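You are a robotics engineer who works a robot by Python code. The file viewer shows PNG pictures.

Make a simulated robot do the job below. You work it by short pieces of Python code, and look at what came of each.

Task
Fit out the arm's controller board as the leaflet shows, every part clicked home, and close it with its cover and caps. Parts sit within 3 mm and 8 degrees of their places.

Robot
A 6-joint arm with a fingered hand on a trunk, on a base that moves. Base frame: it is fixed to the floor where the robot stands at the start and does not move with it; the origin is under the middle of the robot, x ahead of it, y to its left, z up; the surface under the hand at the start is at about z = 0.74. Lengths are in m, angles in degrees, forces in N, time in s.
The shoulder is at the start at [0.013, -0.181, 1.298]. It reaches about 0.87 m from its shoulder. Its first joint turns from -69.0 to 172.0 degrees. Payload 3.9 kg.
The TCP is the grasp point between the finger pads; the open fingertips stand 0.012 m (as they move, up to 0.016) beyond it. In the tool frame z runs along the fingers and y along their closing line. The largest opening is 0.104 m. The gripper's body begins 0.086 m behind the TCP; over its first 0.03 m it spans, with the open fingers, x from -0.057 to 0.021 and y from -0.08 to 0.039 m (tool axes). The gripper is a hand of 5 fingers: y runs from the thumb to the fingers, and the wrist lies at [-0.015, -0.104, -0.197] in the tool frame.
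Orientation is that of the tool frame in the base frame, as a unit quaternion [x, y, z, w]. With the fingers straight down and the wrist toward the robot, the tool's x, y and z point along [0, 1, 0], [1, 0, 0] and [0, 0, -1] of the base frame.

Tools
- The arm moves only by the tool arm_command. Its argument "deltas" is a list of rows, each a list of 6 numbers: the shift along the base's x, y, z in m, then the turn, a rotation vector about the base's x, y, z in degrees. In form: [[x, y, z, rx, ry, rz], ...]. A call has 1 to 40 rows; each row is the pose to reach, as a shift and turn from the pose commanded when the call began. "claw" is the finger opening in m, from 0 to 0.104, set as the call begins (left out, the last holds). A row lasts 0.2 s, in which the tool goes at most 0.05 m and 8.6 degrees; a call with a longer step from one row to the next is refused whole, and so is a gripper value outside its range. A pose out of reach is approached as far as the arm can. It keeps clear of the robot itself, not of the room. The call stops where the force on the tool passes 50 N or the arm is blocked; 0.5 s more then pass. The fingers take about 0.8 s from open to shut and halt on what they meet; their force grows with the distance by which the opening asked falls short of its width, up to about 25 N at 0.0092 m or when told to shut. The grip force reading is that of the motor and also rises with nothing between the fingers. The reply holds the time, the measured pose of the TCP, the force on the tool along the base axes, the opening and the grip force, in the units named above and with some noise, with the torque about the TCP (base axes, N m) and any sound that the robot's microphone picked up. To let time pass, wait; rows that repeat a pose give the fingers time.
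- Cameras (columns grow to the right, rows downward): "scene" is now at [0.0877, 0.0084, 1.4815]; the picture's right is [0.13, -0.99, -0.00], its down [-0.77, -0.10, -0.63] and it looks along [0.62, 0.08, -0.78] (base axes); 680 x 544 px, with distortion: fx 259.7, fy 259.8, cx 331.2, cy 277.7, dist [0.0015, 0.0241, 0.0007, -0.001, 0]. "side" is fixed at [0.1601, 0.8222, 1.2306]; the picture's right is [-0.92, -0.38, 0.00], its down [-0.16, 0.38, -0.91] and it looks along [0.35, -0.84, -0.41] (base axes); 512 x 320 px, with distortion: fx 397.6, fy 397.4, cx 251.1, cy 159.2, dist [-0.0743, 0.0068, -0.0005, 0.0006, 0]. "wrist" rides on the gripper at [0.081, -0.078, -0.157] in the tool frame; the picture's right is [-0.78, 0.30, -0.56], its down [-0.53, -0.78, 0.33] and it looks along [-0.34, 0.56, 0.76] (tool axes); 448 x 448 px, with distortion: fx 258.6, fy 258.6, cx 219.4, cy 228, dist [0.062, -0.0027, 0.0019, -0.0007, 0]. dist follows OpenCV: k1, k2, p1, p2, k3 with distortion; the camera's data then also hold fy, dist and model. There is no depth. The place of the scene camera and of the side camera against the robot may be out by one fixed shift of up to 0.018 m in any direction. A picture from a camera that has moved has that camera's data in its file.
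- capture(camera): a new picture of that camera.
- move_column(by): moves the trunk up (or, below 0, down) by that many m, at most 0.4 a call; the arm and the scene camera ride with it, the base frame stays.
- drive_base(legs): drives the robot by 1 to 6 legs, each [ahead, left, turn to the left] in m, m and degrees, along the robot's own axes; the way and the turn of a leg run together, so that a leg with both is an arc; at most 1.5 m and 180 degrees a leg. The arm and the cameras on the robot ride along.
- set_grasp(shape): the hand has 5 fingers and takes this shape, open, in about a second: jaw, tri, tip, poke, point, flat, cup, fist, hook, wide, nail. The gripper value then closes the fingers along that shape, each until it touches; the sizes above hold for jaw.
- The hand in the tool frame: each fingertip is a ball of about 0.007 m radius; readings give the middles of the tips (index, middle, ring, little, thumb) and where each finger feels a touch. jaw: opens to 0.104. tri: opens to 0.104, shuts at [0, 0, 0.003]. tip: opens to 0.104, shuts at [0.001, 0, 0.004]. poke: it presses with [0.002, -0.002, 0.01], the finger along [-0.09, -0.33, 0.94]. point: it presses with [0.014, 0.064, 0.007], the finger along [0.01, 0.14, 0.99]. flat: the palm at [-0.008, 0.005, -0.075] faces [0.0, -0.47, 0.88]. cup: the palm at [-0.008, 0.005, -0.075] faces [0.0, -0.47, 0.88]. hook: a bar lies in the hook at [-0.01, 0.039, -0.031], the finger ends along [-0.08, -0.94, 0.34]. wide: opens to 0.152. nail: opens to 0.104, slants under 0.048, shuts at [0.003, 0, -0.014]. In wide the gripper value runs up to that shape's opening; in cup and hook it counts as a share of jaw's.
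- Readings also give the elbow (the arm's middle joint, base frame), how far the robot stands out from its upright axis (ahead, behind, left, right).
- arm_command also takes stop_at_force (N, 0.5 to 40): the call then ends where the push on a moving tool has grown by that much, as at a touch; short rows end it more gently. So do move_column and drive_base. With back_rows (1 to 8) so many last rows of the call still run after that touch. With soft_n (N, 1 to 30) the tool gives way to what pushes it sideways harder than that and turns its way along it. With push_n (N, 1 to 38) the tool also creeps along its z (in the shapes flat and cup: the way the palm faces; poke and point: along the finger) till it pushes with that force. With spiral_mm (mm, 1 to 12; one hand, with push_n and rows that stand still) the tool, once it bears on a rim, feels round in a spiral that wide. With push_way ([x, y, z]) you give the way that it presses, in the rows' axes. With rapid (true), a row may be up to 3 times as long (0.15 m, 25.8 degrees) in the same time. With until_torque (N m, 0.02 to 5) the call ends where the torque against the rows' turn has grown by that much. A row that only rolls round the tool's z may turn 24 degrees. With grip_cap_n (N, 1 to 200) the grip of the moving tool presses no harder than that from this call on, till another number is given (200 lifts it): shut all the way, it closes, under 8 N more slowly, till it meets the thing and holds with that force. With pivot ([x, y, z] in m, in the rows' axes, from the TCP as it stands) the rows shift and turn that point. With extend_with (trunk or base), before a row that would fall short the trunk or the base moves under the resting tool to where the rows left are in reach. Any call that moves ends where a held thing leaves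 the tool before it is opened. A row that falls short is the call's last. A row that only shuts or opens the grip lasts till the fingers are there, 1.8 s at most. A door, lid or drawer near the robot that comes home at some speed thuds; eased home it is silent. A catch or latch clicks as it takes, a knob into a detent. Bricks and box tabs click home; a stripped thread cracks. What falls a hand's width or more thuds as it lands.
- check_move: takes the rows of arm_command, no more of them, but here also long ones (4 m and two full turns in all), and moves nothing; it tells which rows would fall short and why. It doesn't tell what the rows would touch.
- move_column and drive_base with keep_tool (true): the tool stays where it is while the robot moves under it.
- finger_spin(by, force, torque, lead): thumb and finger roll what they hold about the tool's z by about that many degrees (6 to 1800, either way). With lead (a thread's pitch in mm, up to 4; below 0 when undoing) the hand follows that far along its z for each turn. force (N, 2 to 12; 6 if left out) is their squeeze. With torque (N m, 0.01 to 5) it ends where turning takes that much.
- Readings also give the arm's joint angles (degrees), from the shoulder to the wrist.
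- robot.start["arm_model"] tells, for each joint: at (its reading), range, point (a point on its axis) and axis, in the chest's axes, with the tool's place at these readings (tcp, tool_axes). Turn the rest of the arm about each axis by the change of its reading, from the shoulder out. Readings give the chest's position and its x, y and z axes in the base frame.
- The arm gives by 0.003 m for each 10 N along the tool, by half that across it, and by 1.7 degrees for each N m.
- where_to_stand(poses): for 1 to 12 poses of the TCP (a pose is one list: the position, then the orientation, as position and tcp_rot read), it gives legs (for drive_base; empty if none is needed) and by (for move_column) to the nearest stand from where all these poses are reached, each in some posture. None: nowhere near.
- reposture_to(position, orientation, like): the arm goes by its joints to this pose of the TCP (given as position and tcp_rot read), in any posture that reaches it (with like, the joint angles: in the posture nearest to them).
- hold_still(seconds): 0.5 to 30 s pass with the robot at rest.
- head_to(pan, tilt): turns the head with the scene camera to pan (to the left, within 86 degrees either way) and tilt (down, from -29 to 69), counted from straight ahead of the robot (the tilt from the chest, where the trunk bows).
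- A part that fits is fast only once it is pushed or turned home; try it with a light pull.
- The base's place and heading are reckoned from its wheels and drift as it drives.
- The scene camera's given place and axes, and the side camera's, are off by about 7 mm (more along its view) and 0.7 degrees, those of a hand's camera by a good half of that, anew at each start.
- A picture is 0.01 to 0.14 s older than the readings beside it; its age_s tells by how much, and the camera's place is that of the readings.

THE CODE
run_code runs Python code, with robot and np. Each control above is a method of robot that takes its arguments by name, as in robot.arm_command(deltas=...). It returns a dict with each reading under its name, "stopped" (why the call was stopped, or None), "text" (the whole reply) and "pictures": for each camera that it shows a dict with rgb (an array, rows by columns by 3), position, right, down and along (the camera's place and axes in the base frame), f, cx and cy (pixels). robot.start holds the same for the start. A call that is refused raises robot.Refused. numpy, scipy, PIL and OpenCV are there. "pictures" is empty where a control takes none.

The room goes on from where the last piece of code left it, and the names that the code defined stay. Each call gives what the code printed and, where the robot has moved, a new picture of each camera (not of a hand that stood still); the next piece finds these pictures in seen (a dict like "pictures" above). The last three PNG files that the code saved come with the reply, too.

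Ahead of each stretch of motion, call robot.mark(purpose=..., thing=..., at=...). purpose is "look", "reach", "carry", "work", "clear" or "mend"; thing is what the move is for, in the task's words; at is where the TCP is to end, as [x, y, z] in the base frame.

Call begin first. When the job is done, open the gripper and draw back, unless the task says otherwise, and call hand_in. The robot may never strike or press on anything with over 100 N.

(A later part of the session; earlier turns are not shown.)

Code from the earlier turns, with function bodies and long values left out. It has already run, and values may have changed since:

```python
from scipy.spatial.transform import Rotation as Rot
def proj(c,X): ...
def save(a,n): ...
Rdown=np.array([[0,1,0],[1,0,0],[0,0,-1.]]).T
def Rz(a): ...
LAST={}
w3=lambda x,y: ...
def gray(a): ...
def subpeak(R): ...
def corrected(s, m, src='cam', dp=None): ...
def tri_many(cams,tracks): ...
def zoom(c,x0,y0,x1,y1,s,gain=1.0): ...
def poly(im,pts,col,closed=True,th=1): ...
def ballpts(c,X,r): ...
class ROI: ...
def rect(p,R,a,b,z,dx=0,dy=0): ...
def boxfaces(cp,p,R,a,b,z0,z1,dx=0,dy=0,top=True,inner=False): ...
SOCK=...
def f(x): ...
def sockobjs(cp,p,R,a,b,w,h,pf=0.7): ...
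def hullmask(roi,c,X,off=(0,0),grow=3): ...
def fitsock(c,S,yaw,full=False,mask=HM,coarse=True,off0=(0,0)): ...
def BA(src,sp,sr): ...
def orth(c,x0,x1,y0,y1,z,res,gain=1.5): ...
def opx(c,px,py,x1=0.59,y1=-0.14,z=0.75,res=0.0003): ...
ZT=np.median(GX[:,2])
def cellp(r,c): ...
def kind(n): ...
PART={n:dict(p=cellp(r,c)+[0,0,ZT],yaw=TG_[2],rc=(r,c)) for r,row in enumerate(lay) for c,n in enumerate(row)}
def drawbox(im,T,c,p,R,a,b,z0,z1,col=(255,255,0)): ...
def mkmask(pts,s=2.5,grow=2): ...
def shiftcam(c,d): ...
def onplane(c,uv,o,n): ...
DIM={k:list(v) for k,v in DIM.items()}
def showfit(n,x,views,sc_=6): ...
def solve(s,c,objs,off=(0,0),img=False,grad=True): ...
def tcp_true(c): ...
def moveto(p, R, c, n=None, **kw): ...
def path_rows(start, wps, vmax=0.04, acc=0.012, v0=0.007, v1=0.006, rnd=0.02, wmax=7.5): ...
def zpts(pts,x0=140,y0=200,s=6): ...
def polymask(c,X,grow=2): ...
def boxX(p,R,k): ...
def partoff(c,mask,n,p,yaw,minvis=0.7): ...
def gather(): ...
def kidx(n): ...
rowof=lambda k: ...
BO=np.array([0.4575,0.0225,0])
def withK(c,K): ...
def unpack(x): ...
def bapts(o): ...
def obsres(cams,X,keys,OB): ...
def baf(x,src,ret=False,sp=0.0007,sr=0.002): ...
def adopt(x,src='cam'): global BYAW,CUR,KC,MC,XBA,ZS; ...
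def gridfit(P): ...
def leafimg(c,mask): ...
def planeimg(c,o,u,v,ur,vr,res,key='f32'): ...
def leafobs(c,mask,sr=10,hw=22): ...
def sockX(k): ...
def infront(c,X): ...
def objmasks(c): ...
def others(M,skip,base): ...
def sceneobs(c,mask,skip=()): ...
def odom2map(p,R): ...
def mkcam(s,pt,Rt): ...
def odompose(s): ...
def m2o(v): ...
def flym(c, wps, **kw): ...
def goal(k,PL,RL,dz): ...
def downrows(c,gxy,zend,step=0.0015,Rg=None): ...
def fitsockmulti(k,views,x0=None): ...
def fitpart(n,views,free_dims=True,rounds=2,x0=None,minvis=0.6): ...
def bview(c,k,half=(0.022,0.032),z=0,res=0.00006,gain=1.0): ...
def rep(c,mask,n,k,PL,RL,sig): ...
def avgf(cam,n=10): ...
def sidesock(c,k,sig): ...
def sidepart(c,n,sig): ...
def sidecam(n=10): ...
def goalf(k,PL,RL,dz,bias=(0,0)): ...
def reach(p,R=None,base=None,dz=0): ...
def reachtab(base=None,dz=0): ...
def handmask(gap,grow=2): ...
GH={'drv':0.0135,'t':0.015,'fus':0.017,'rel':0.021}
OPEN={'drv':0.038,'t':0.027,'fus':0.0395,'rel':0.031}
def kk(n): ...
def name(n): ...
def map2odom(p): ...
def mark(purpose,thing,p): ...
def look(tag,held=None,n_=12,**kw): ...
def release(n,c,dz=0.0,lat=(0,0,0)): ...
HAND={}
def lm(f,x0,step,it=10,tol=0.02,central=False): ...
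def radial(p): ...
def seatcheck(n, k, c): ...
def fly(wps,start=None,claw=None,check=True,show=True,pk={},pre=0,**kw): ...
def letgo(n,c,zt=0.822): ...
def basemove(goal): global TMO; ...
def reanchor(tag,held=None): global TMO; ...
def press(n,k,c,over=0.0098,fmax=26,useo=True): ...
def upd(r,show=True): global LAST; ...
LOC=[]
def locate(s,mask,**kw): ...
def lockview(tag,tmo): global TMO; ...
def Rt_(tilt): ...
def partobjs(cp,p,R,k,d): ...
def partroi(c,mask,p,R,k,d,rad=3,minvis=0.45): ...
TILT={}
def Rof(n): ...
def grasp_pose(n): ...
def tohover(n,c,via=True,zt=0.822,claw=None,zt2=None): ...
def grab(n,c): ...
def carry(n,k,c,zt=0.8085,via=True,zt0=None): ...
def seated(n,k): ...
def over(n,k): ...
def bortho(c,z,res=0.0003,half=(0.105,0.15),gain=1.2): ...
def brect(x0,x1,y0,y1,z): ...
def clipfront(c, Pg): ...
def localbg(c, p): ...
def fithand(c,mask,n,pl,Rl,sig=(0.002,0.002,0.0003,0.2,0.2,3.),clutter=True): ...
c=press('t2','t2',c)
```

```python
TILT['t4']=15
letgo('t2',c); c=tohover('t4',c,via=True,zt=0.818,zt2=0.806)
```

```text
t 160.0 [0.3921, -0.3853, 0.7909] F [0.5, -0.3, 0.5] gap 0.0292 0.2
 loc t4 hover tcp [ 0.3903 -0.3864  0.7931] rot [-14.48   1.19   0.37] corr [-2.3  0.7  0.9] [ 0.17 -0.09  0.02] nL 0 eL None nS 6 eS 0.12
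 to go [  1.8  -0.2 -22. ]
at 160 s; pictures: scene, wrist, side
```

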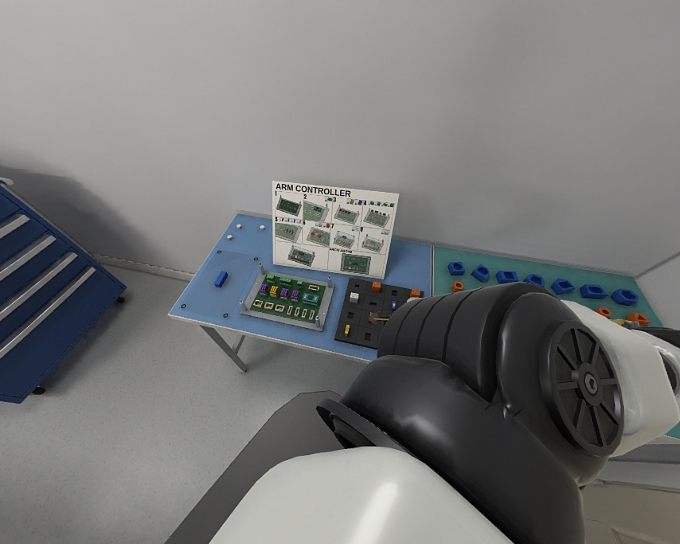

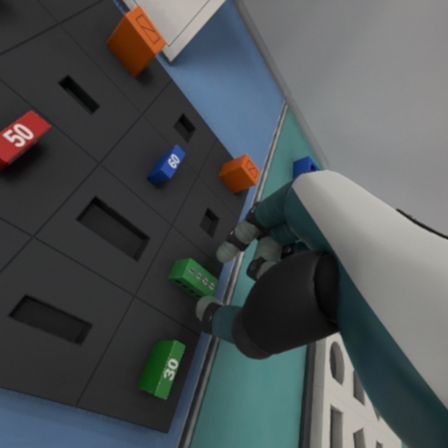

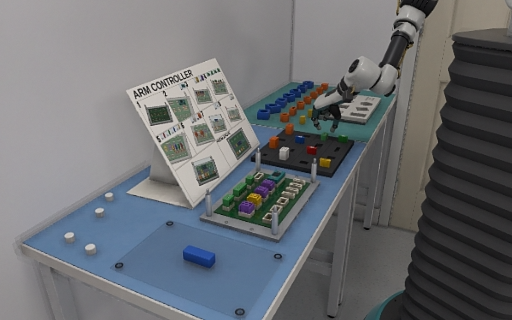

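```python
c=grab('t4',c)
```

```text
part off grid [0.1 0. ] -5.8 5.8
t 162.8 [0.3944, -0.385, 0.7698] F [-0.3, 0.5, -0.2] gap 0.0114 24.9 mean force: [0.3, -0.21, 0.12] touch: [[0.0008, 0.0076, 0.0034], -, -, -, [0.0005, -0.0087, 0.0018]]
 loc t4 closed tcp [ 0.3928 -0.386   0.7716] rot [-15.29   1.75  -0.14] corr [-1.8 -0.2  1.2] [0.09 0.08 0.01] nL 0 eL None nS 5 eS 0.13
 in hand by grid [ 2.8 -0.8 15.3] fit [ 0.3  -0.25  0.    0.    0.    1.58] 6.5
at 163 s; pictures: scene, wrist, side, a.png
```

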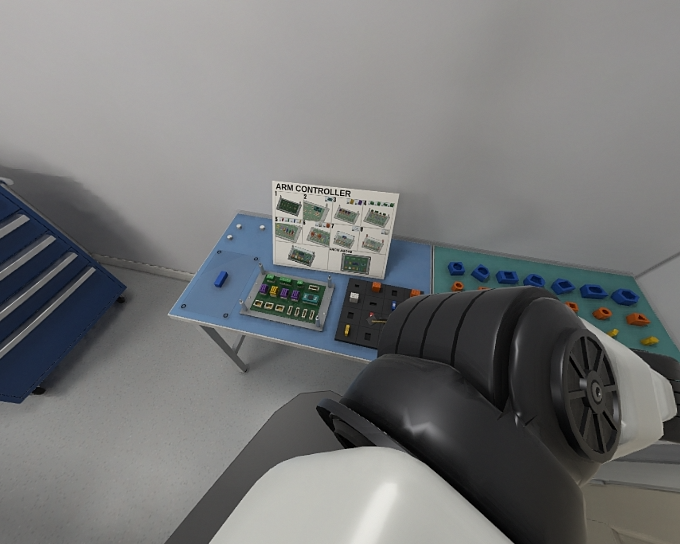

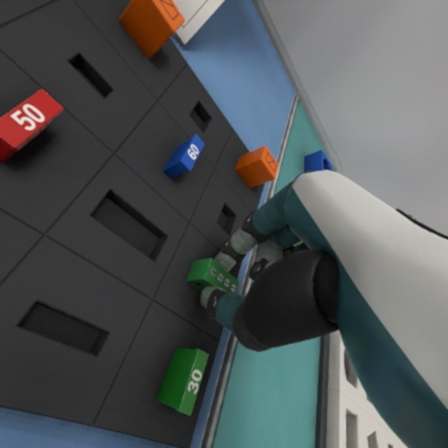

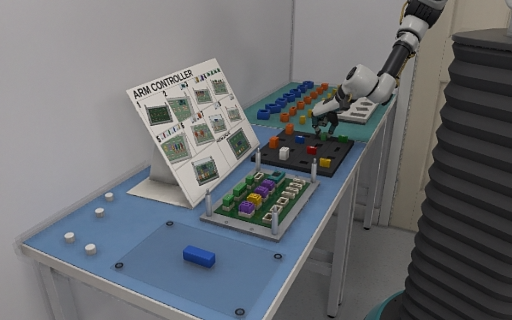

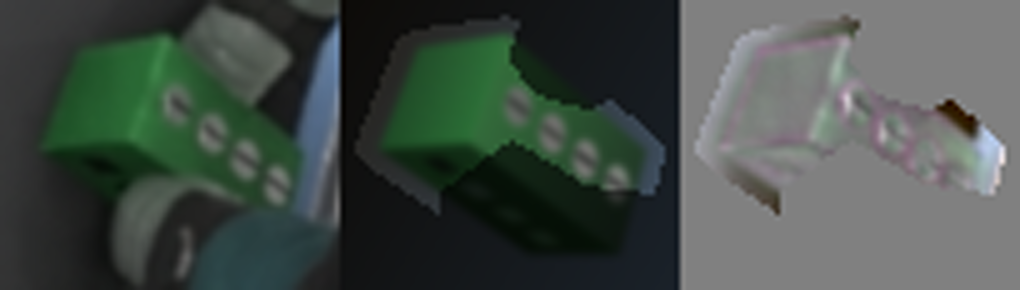

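```python
c=carry('t4','t4',c,zt=0.8085,zt0=0.795)
```

```text
t 166.9 [0.502, -0.0515, 0.7914] F [1.1, -0.1, 0.1] gap 0.0114 24.9 touch: [[-0.0002, 0.0078, 0.0024], -, -, -, [0.0003, -0.0096, 0.0022]]
 loc t4 over tcp [ 0.5012 -0.0534  0.7931] rot [-15.29   2.16  -1.59] corr [-1.5 -0.4  0.8] [-0.05  0.02 -0.06] nL 37 eL 0.07 nS 7 eS 0.2
  hand fit [-0.29 -0.19  0.    0.27  1.35 -0.83] 3.94 | foot-socket [ 0.45 -1.53  7.4 ] [ 0.09  1.58 -0.81]
at 167 s; pictures: scene, wrist, side, b.png
```

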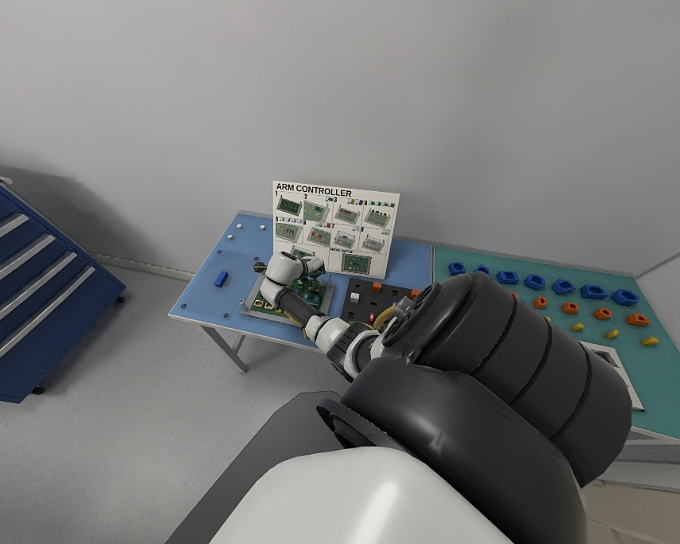

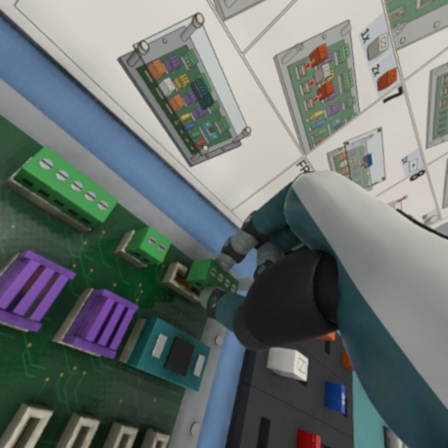

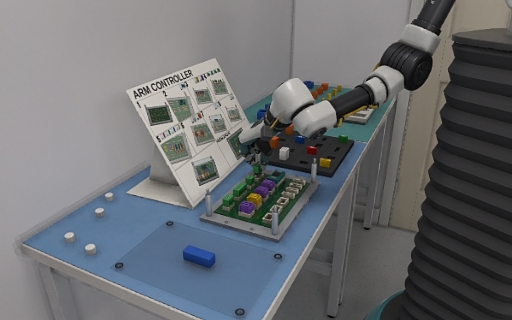

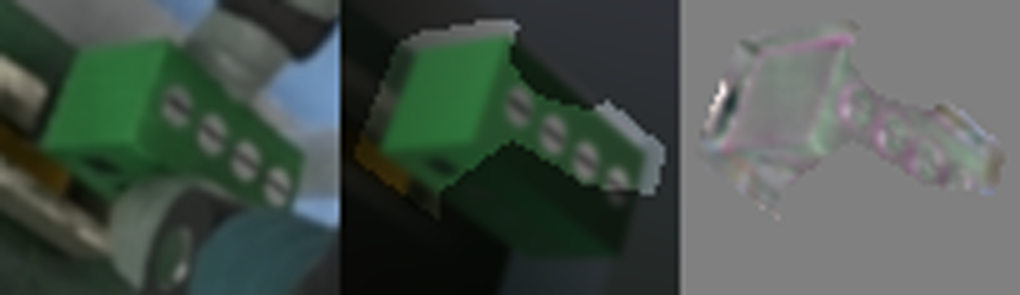

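```python
c=press('t4','t4',c); print(HAND['ok'])
```

```text
t 170.5 [0.5003, -0.0523, 0.7782] F [0.0, -0.9, 2.3] gap 0.0114 25.0 touch: [[0.0012, 0.0066, 0.0035], -, -, -, [-0.0005, -0.0088, 0.0015]] heard: snap
 loc t4 pressed tcp [ 0.5005 -0.0528  0.7782] rot [-15.57   0.42  -1.08] corr [-0.4  1.  -0.2] [-0.05  0.    0.03] nL 36 eL 0.06 nS 7 eS 0.28
 hand vs plan [ 0.1 -0.5 -1.5] seat (np.float64(-0.17), np.float32(4.3))
True
at 171 s; pictures: scene, wrist, side, c.png
```

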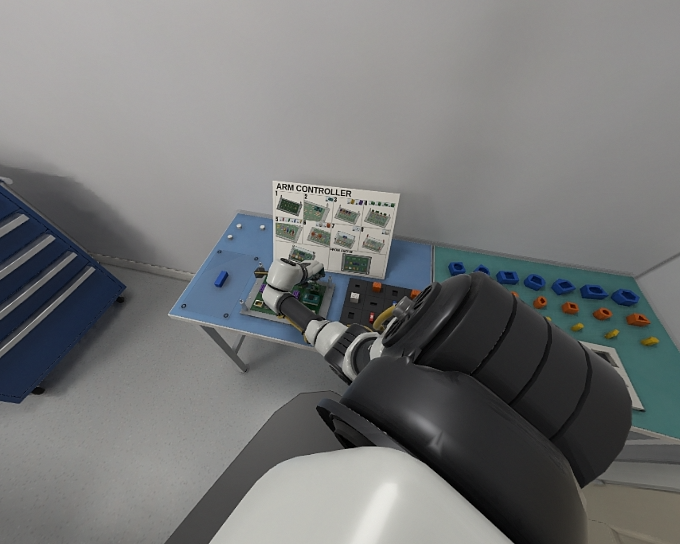

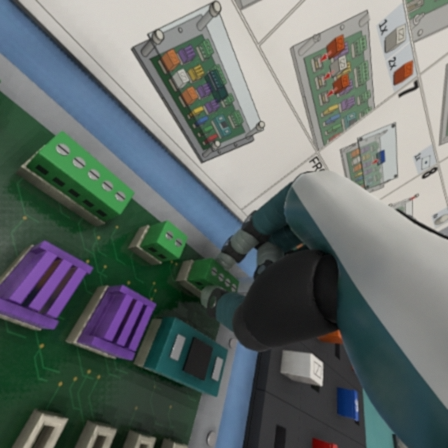

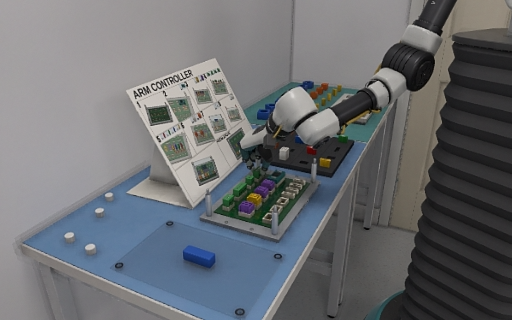

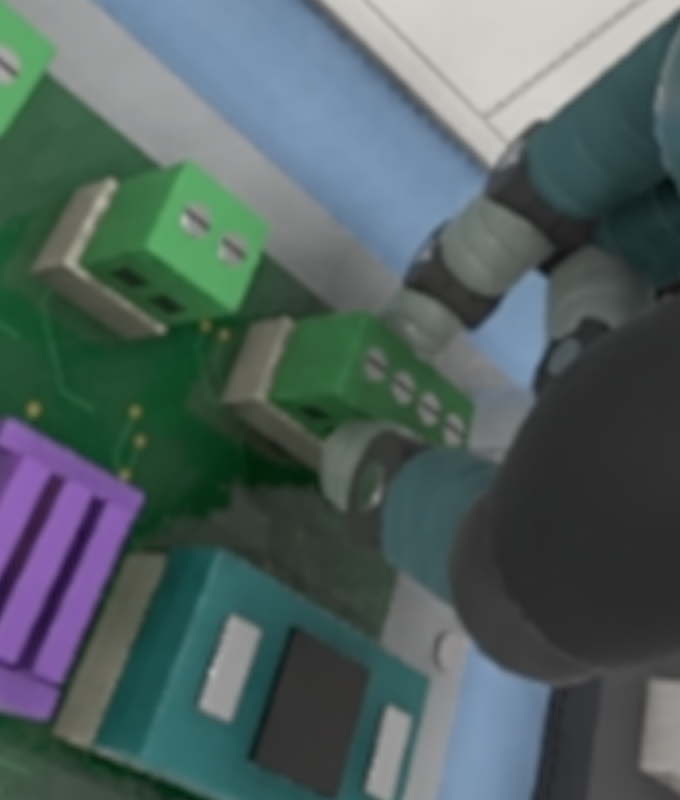

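```python
for k_,S in SOCK.items(): print(k_,np.round(Rz(-BYAW)@(S['p']-np.r_[BO[:2],0]),4),S['a'],S['b'])
print(DIM)
letgo('t4',c); c=tohover('fusY',c,via=True,zt=0.820,claw=OPEN['fus'],zt2=0.815)
```

```text
t3 [0.0494 0.0863 0.7642] 0.0167 0.0283
t5 [0.0494 0.0303 0.7642] 0.0167 0.0434
t2 [ 0.0494 -0.0224  0.7642] 0.0167 0.0208
t4 [ 0.0494 -0.0714  0.7642] 0.0167 0.0358
d1 [0.0004 0.0933 0.7642] 0.0287 0.0235
d2 [0.0004 0.0554 0.7642] 0.0287 0.0235
d3 [0.0004 0.0175 0.7642] 0.0287 0.0235
d4 [ 0.0004 -0.0204  0.7642] 0.0287 0.0235
mcu [ 0.0004 -0.0743  0.7642] 0.026 0.0518
r1 [-0.0536  0.0933  0.7642] 0.0207 0.0276
r2 [-0.0536  0.0554  0.7642] 0.0207 0.0276
r3 [-0.0536  0.0174  0.7642] 0.0207 0.0276
f1 [-0.0536 -0.0182  0.7642] 0.0307 0.0114
f2 [-0.0536 -0.0432  0.7642] 0.0307 0.0114
f3 [-0.0536 -0.0682  0.7642] 0.0307 0.0114
f4 [-0.0536 -0.0931  0.7642] 0.0307 0.0114
{'t2': [0.0161, 0.018, 0.0186, 0.001, 0.0026, 0.0, 0.0043, 0.0041, 0.0084, 0.0008], 't3': [0.0161, 0.0255, 0.0186, 0.001, 0.0026, 0.0, 0.0043, 0.0041, 0.0084, 0.0008], 't4': [0.0161, 0.033, 0.0186, 0.001, 0.0026, 0.0, 0.0043, 0.0041, 0.0084, 0.0008], 't5': [0.0161, 0.0406, 0.0186, 0.001, 0.0026, 0.0, 0.0043, 0.0041, 0.0084, 0.0008], 'drv': [0.0273, 0.0225, 0.0188, 0.0015, 0.0035, 0.0155, 0.0042, 0.0066], 'mcu': [np.float64(0.02707853468513602), np.float64(0.05218750594672706), np.float64(0.012884287930244829), np.float64(0.0019468584121722162), np.float64(0.0178530218345552), np.float64(0.012112928627768402), np.float64(0.006622455422971289), np.float64(0.01804429186062865), np.float64(0.001965527200345413), np.float64(0.001196520884171861)], 'rel': [0.02, 0.0259, 0.0302, 0.0015], 'fus': [0.0291, 0.0097, 0.0218, 0.002]}
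t 174.9 [0.3517, -0.1813, 0.7975] F [0.2, 0.1, 0.9] gap 0.0367 0.1
 loc fusY hover tcp [ 0.3519 -0.1823  0.7975] rot [-0.21 -0.38 -0.03] corr [-0.1  0.7 -0.3] [-0.16 -0.05 -0.15] nL 23 eL 0.06 nS 7 eS 0.24
 to go [  0.6  -1.9 -24.4]
at 175 s; pictures: scene, wrist, side
```

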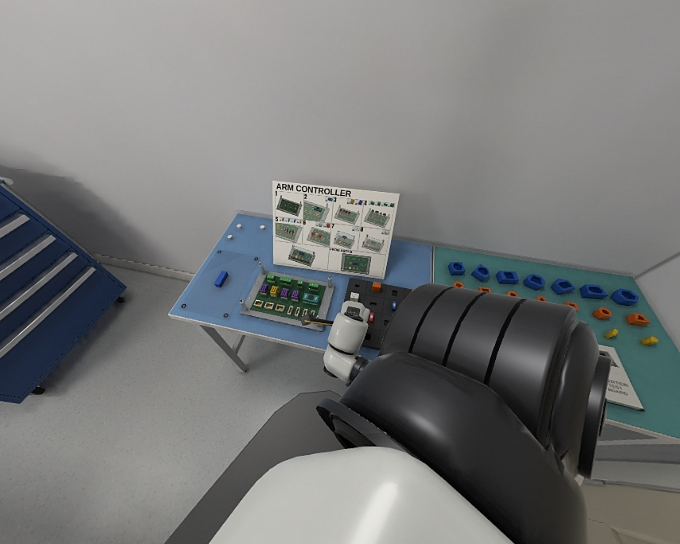

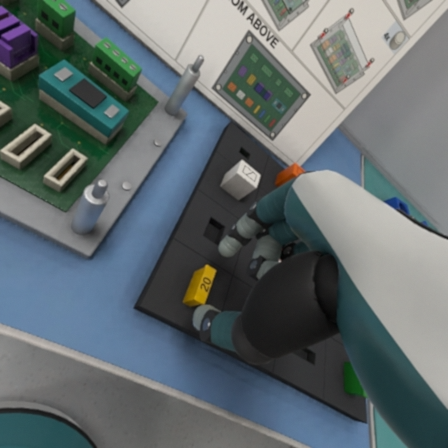

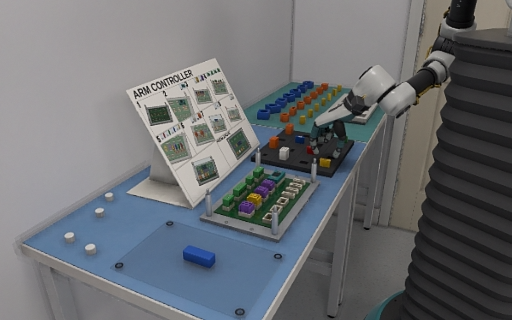

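```python
print(LAST['fingertips']); c=grab('fusY',c)
```

```text
[[0.0001, 0.0267, 0.0039], [-0.0093, -0.0032, -0.0465], [-0.0256, -0.0067, -0.0556], [-0.0366, -0.0085, -0.0617], [0.0001, -0.027, 0.0026]]
 part off grid [ 0.1 -0.2] -5.3 6.0
t 177.5 [0.3533, -0.1848, 0.7727] F [0.3, -0.2, 0.8] gap 0.0216 25.5 mean force: [-0.1, 0.05, -0.04] touch: [[0.0022, 0.0152, 0.0036], -, -, -, [0.0005, -0.0129, 0.0015]]
 loc fusY closed tcp [ 0.3526 -0.1846  0.7734] rot [0.3  0.26 0.01] corr [-1.6  1.5  0.2] [-0.12 -0.05 -0.13] nL 15 eL 0.06 nS 5 eS 0.08
 in hand by grid [ 0.6 -0.3 17.3] fit [-0.4  -1.05  0.    0.    0.    5.26] 4.7
at 178 s; pictures: scene, wrist, side, a.png
```

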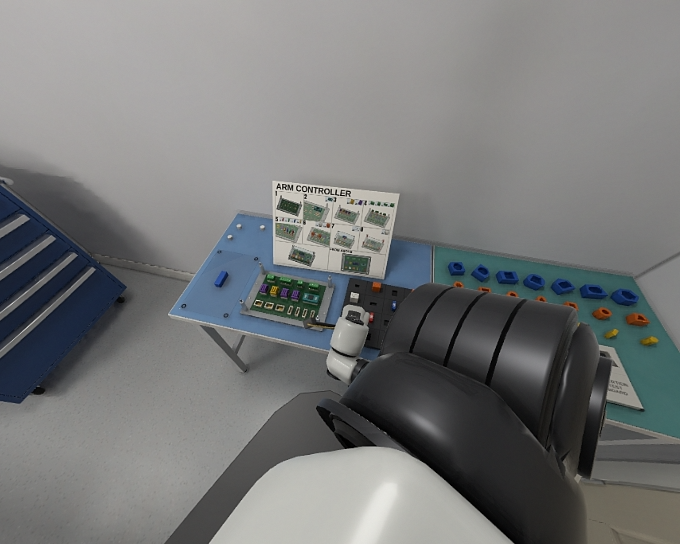

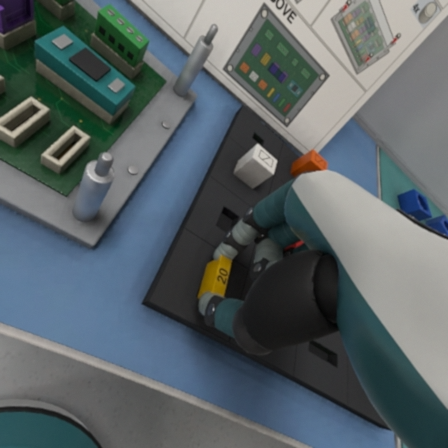

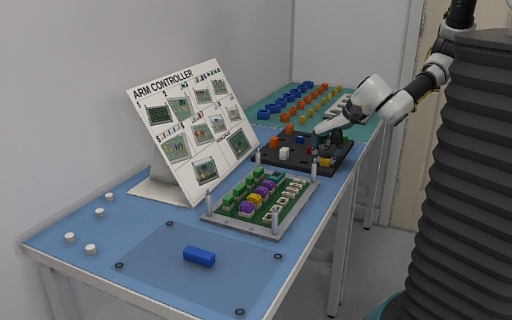

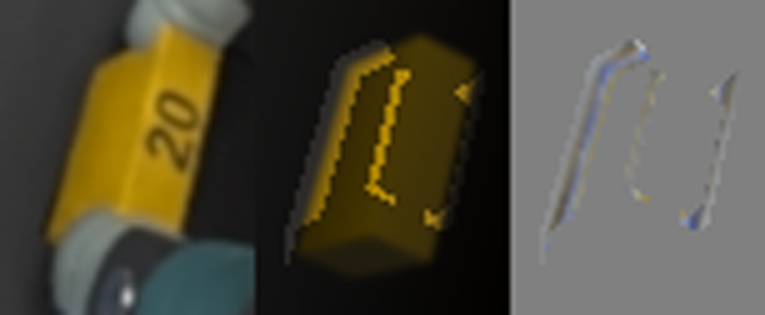

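```python
c=carry('fusY','f1',c,zt=0.805); print(LAST['fingertips'])
```

```text
t 180.7 [0.4042, 0.0112, 0.794] F [0.3, -1.9, -0.2] gap 0.0208 24.9 touch: [[0.0016, 0.0148, 0.0035], -, -, -, [0.0021, -0.0129, 0.0023]]
 loc fusY over tcp [0.4043 0.0092 0.7945] rot [ 0.32  0.33 -4.83] corr [-0.5 -0.3  0.2] [-0.13  0.05 -0.06] nL 52 eL 0.07 nS 10 eS 0.14
  hand fit [-0.06  0.18  0.   -2.65 -1.29 -2.19] 5.73 | foot-socket [ 1.62 -1.43  7.05] [-2.51 -1.46 -1.84]
[[0.0014, 0.0177, 0.004], [-0.0088, -0.0021, -0.0579], [-0.0247, -0.0043, -0.0644], [-0.0374, -0.0051, -0.0694], [0.0007, -0.0183, 0.0039]]
at 181 s; pictures: scene, wrist, side, b.png
```

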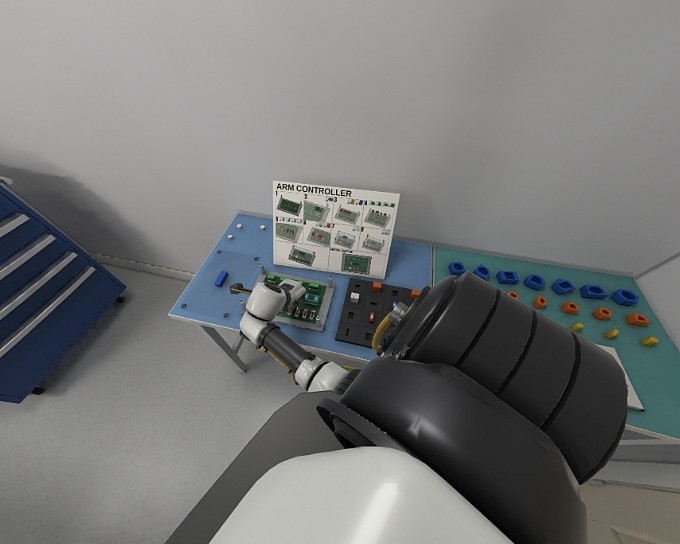

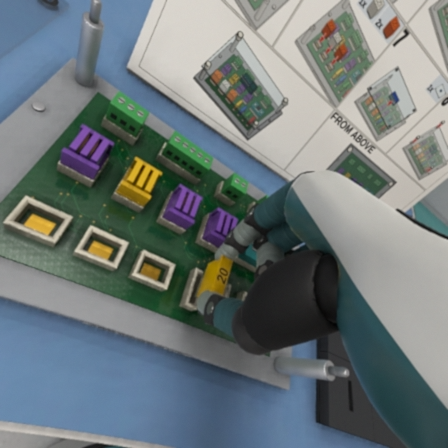

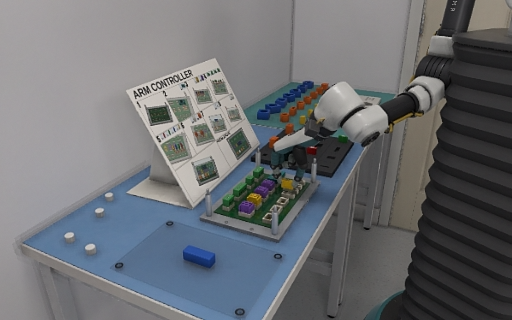

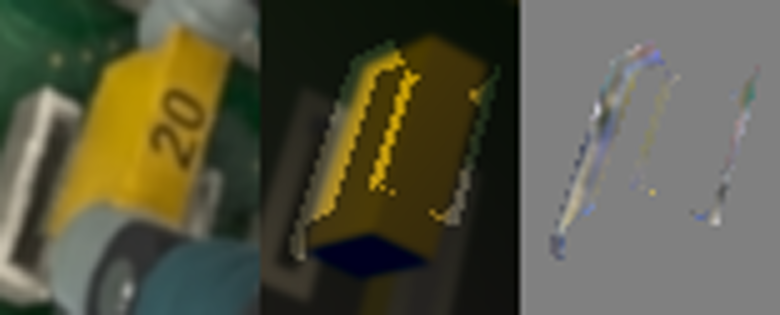

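```python
im,T=zoom(c,170,230,260,330,9,1.3); save(im,'a.png')
```

```text
at 181 s; pictures: a.png
```

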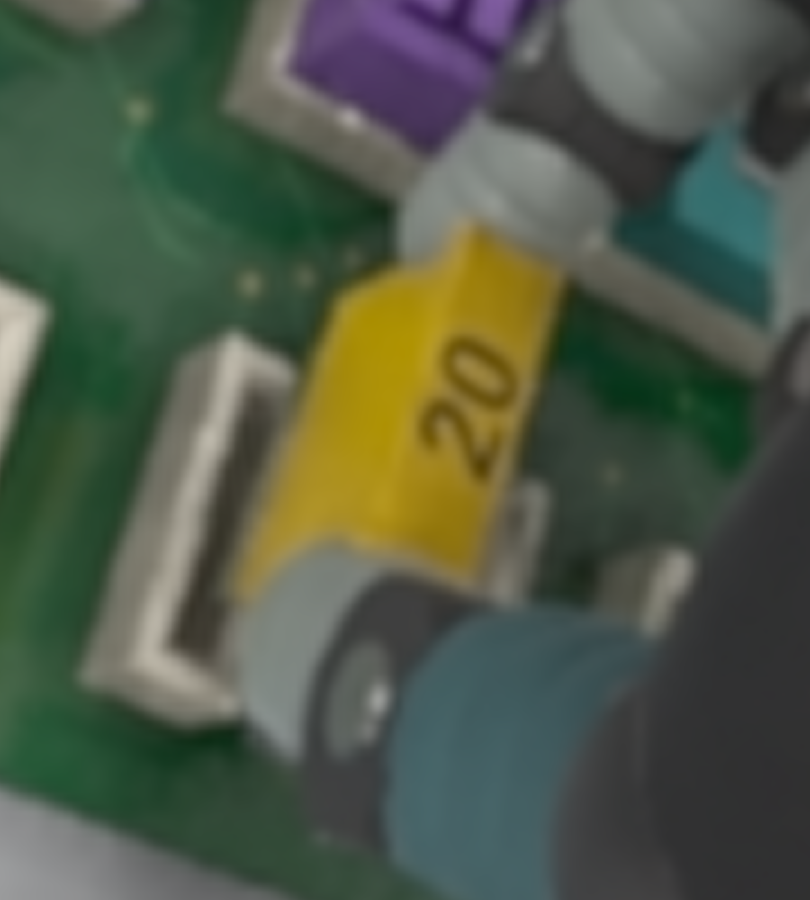

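```python
def showfit(c,n,pl,Rl,k=None,box=(170,230,260,330),s=9):
    im,T=zoom(c,*box,s,1.3); d=DIM[kind(n)]
    drawbox(im,T,c,c['pt']+c['Rt']@pl,c['Rt']@Rl,d[0],d[1],0,d[2],(255,0,0))
    if k: S=SOCK[k]; poly(im,T(proj(c,rect(S['p'],Rz(BYAW),S['a'],S['b'],0))),(0,255,255))
    return im
o=HAND['over']
save(np.hstack([showfit(c,'fusY',o[0],o[1],'f1'),showfit(HAND['ref'],'fusY',HAND['pl'],HAND['Rl'])]),'a.png')
print(np.round(o[0]*1000,2),np.round(HAND['pl']*1000,2),np.round(HAND['pl0']*1000,2))
for R_ in (o[1],HAND['Rl'],HAND['Rl0']): print(np.round(np.degrees(Rot.from_matrix(Rdown@R_).as_rotvec()),2))
```

```text
[-0.95 -0.32 17.26] [-0.55 -0.64 17.28] [ 0.57 -0.29 17.28]
[-2.72 -1.93  3.01]
[-0.29 -0.28  5.2 ]
[-0.27 -0.29 -0.06]
at 181 s; pictures: a.png
```

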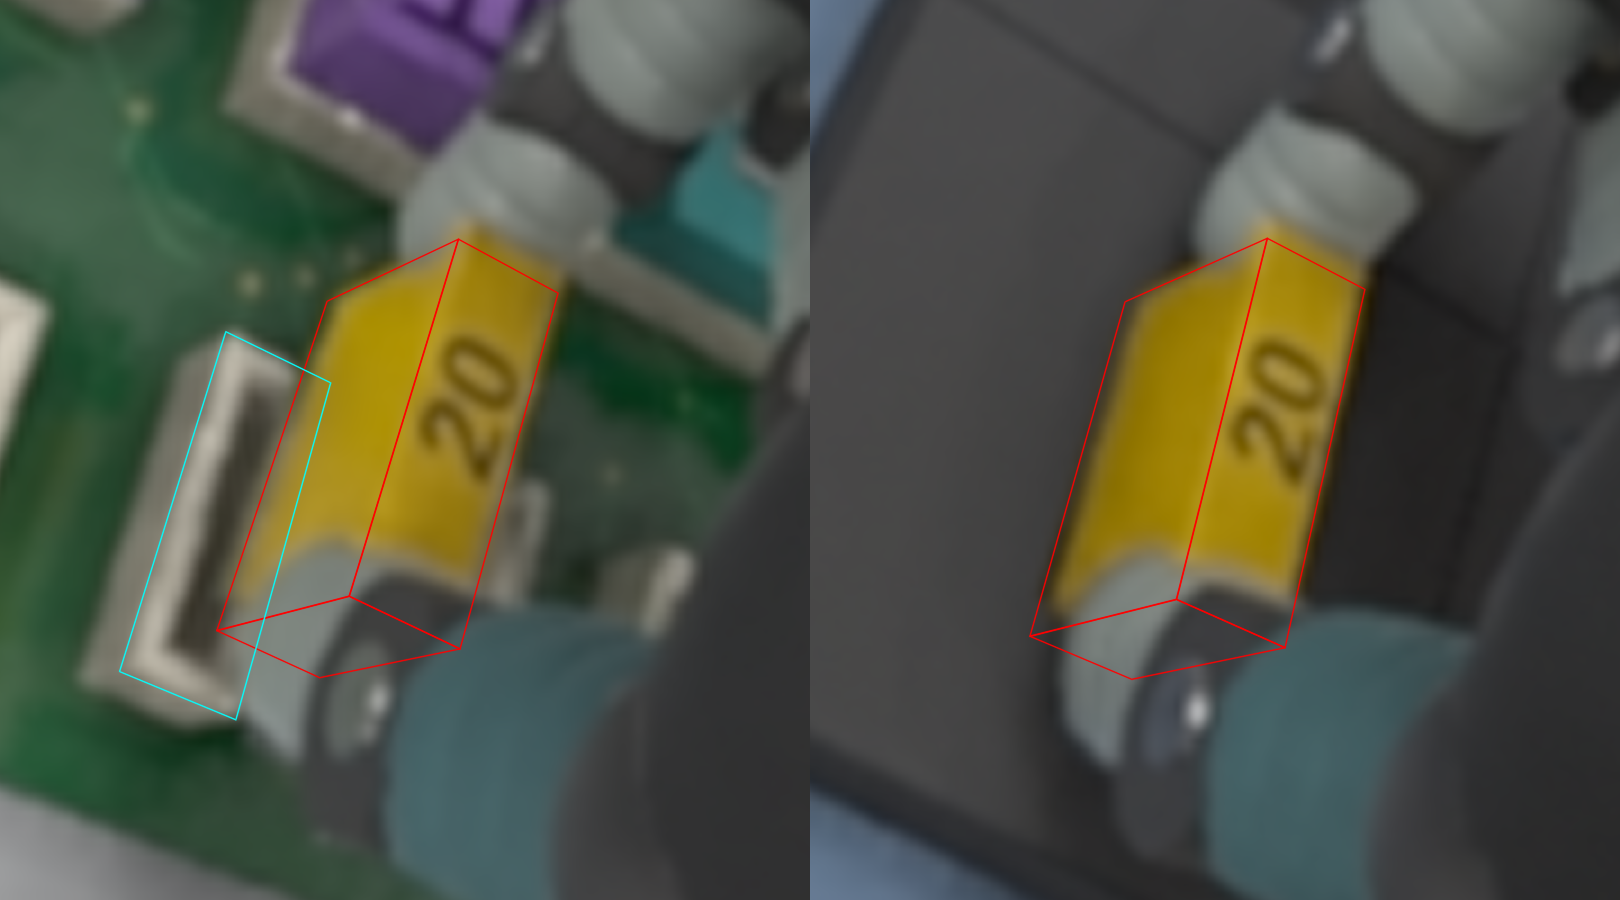

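```python
HAND['over']=rep(c,handmask(LAST['finger_gap']),'fusY','f1',HAND['pl']+[0,0.0007,0],HAND['Rl'],(0.0006,0.002,0.00001,0.6,0.4,4.))
c=press('fusY','f1',c); print(HAND['ok'])
```

```text
hand fit [-0.36  0.04  0.   -1.02  0.08 -2.72] 6.01 | foot-socket [ 1.49 -1.14  7.04] [-1.02  0.06 -2.38]
t 184.5 [0.4022, 0.0098, 0.7805] F [-2.3, -0.7, -0.4] gap 0.0213 25.1 touch: [[0.002, 0.0139, 0.0042], -, -, -, [-0.0006, -0.0152, 0.0019]] heard: snap
 loc fusY pressed tcp [0.4025 0.0091 0.7798] rot [ 0.96  0.23 -2.78] corr [-0.8  0.7 -0.7] [-0.08  0.04 -0.06] nL 43 eL 0.07 nS 9 eS 0.15
 hand vs plan [-0.3 -0.5 -1.8] seat (np.float64(1.51), np.float32(6.6))
False
at 184 s; pictures: scene, wrist, side, c.png
```

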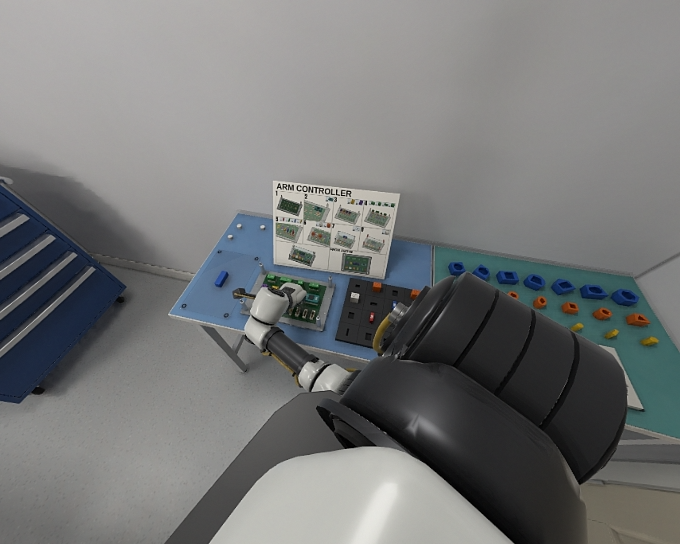

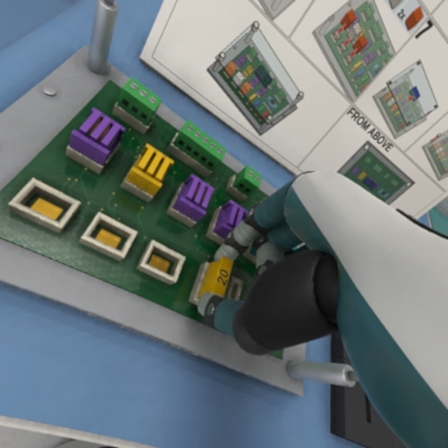

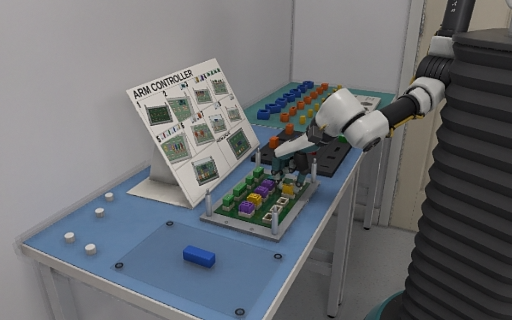

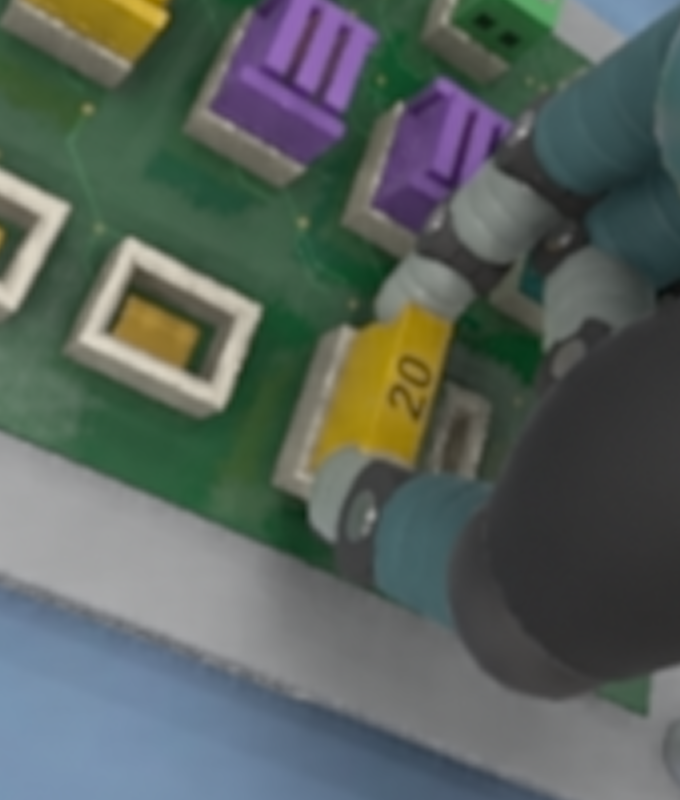

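```python
def showseat(c,n,k,dz,box=(170,230,260,330),s=9):
    im,T=zoom(c,*box,s,1.3); d=DIM[kind(n)]; S=SOCK[k]
    drawbox(im,T,c,S['p']+[0,0,dz],Rz(BYAW),d[0],d[1],0,d[2],(255,0,0)); poly(im,T(proj(c,rect(S['p'],Rz(BYAW),S['a'],S['b'],0))),(0,255,255))
    return im
save(np.hstack([showseat(c,'fusY','f1',0),showseat(c,'fusY','f1',0.0015)]),'a.png')
```

```text
at 184 s; pictures: a.png
```

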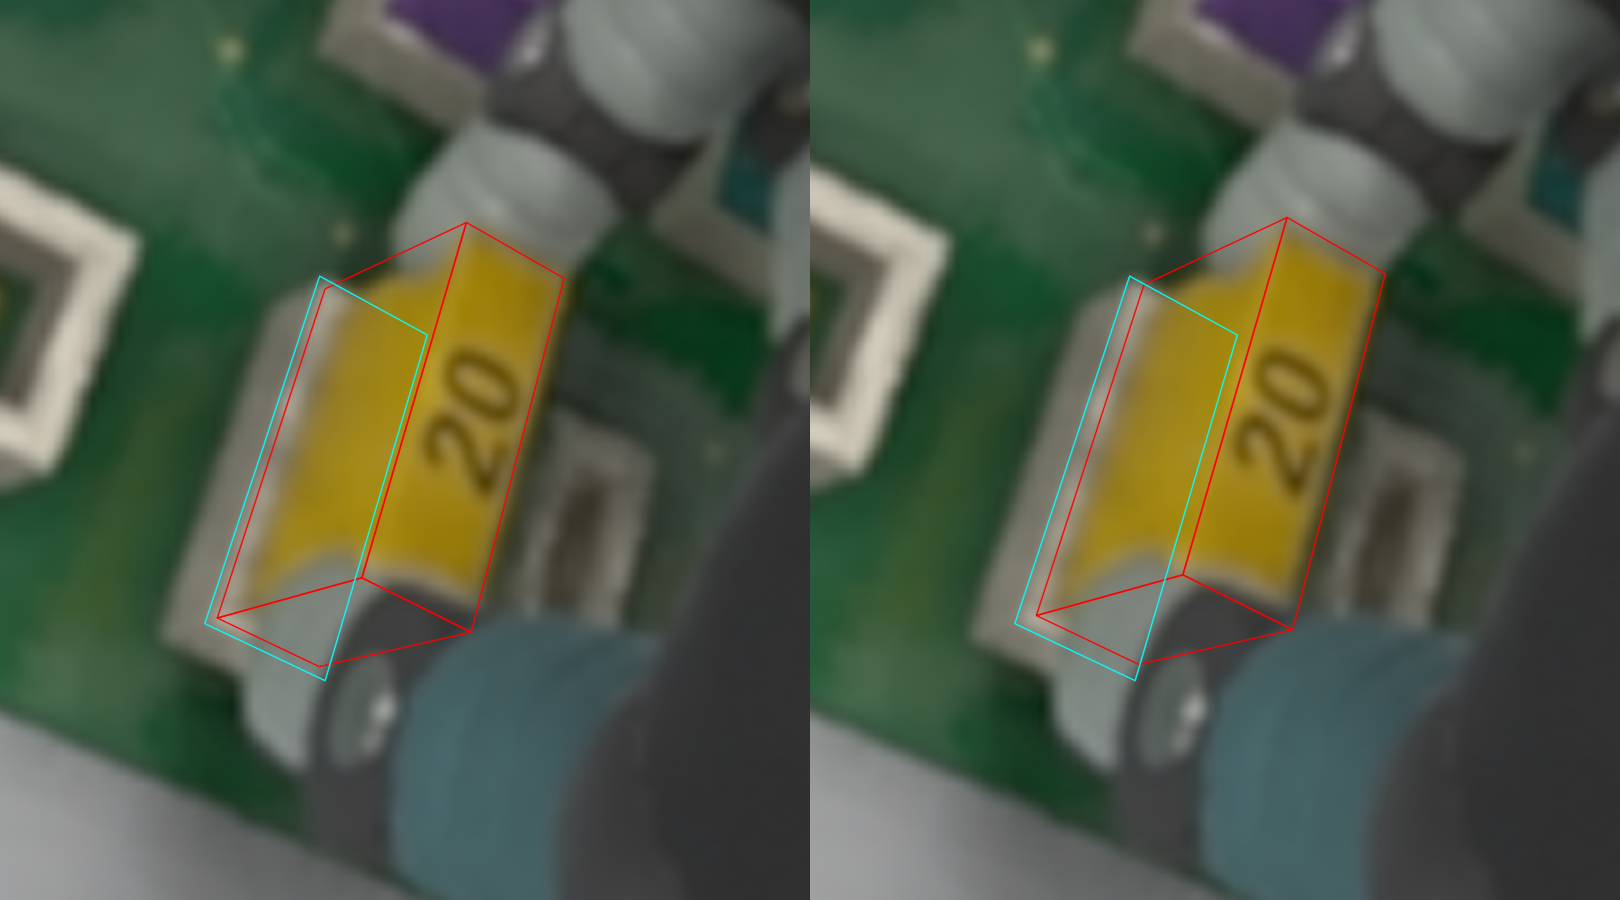

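```python
seated('fusY','f1'); letgo('fusY',c); c=tohover('fusB',c,via=True,zt=0.818,zt2=0.810); print(LAST['fingertips'])
```

```text
t 189.6 [0.4586, -0.3267, 0.7988] F [-0.3, -0.6, 0.6] gap 0.0393 0.0
 loc fusB hover tcp [ 0.457 -0.328  0.798] rot [ 0.26  0.02 -0.06] corr [-2.1  1.3 -0.5] [-0.05 -0.03 -0.12] nL 7 eL 0.13 nS 4 eS 0.18
 to go [  1.6   0.1 -24.9]
[[-0.0001, 0.027, 0.0045], [-0.0093, -0.0041, -0.0467], [-0.0254, -0.0073, -0.0547], [-0.036, -0.0079, -0.0604], [0.0005, -0.028, 0.0034]]
at 190 s; pictures: scene, wrist, side
```

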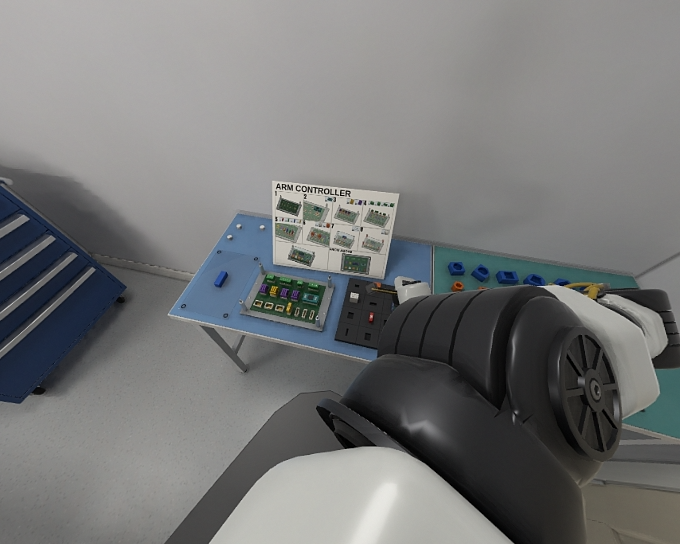

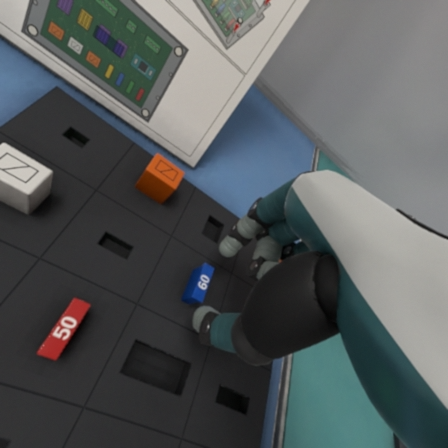

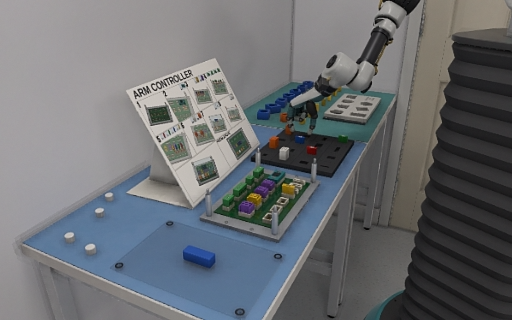

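```python
c=grab('fusB',c); save(showfit(c,'fusB',HAND['pl'],HAND['Rl']),'b.png')
```

```text
part off grid [-0. -0.] -5.7 4.0
t 192.2 [0.4603, -0.3271, 0.7726] F [0.7, -1.3, 0.0] gap 0.0207 25.0 mean force: [0.11, -0.03, 0.25] touch: [[0.0011, 0.0126, 0.0044], -, -, -, [-0.0001, -0.015, 0.0018]]
 loc fusB closed tcp [ 0.4591 -0.3272  0.7728] rot [ 0.36  0.06 -0.05] corr [-1.9  0.9  0.2] [-0.04  0.03 -0.09] nL 3 eL 0.06 nS 2 eS 0.14
 in hand by grid [-0.7 -0.7 16.7] fit [-1.82 -0.11  0.    0.    0.    4.94] 3.3
at 192 s; pictures: scene, wrist, side, a.png, b.png
```

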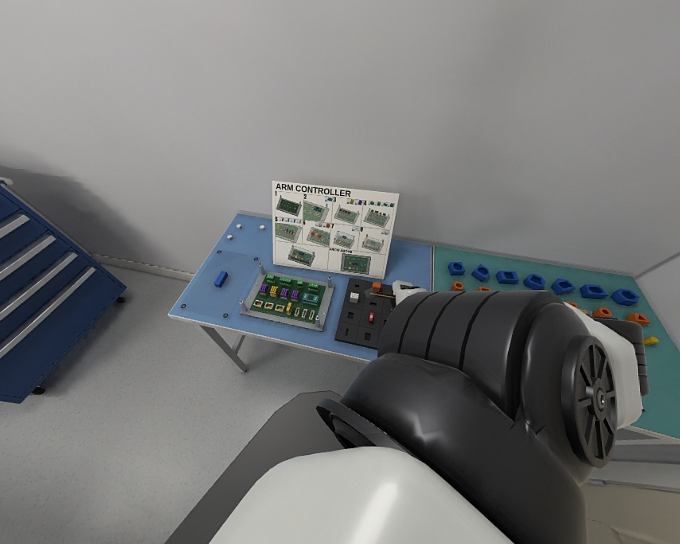

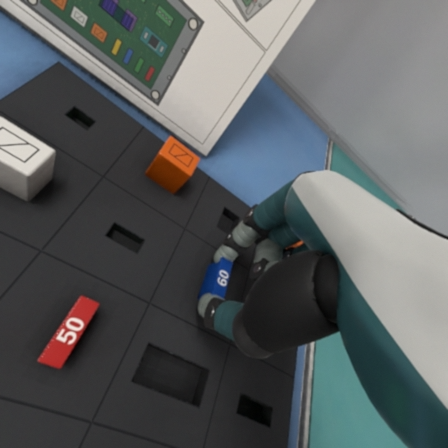

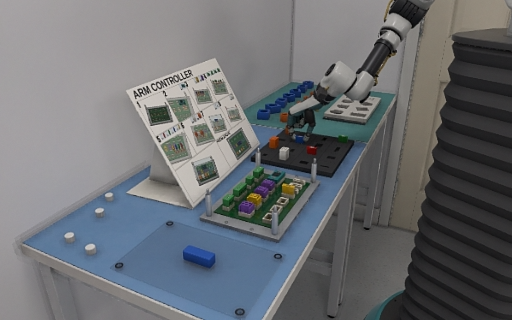

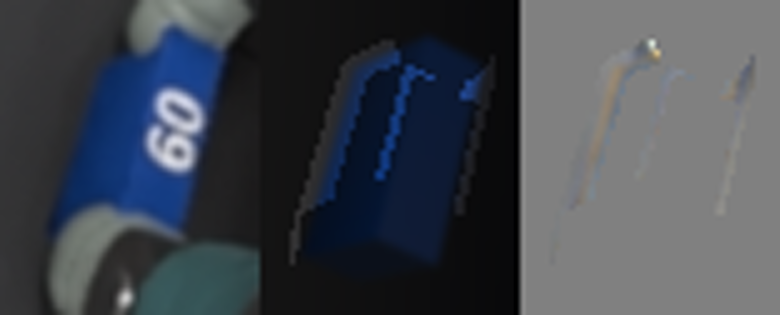

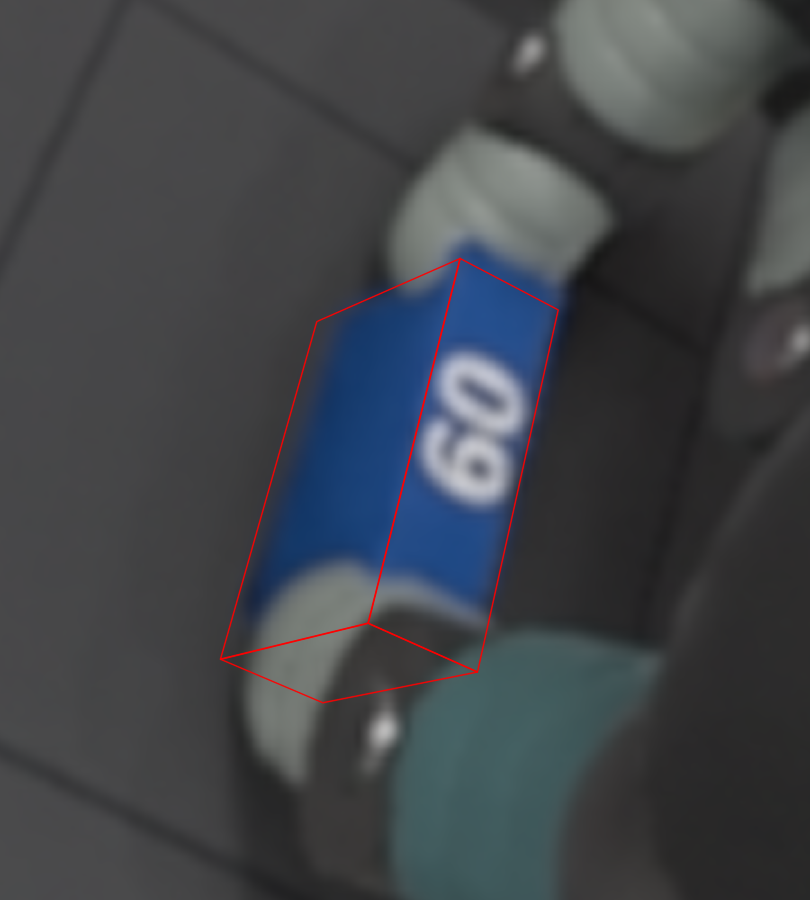

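```python
from scipy.ndimage import map_coordinates
def samp(c,X):
    uv=proj(c,X.reshape(-1,3)); im=c['f32'] if 'f32' in c else c['rgb'].astype(np.float32)
    return np.stack([map_coordinates(im[...,k],[uv[:,1],uv[:,0]],order=3,mode='nearest') for k in range(3)],1)
def textfit(cref,pref,Rref,c,p,R,h,a=0.0085,b=0.0036):
    u,v=np.meshgrid(np.linspace(-a,a,35),np.linspace(-b,b,15)); L=np.stack([u.ravel(),v.ravel(),np.full(u.size,h)],1)
    T=samp(cref,pref+L@Rref.T).sum(1); T=(T-T.mean())/T.std()
    def f(x):
        I=samp(c,p+(L@Rz(x[2]).T+[x[0],x[1],0])@R.T).sum(1); return (I-I.mean())/I.std()-T
    best=min([[dx,dy,0.] for dx in np.arange(-0.003,0.0031,0.001) for dy in (-0.001,0,0.001)],key=lambda x:(f(x)**2).mean())
    x,e=lm(f,np.array(best),np.array([1e-4,1e-4,0.5]),central=True); return x,e
hv=[x for x in LOC if x.get('tag')=='fusB hover'] if isinstance(LOC,list) else None
print(type(LOC),len(LOC),list(LOC[-1].keys()))
```

```text
<class 'list'> 26 ['position', 'right', 'down', 'along', 'f', 'cx', 'cy', 'fy', 'dist', 'model', 'age_s', 'rgb', 'f32', 'psd', 'tcp', 'quat', 'tips', 'tag', 'base', 'Rt', 'pt', 'd', 'mask', 'state']
at 192 s; pictures: none, as the robot has not moved
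```

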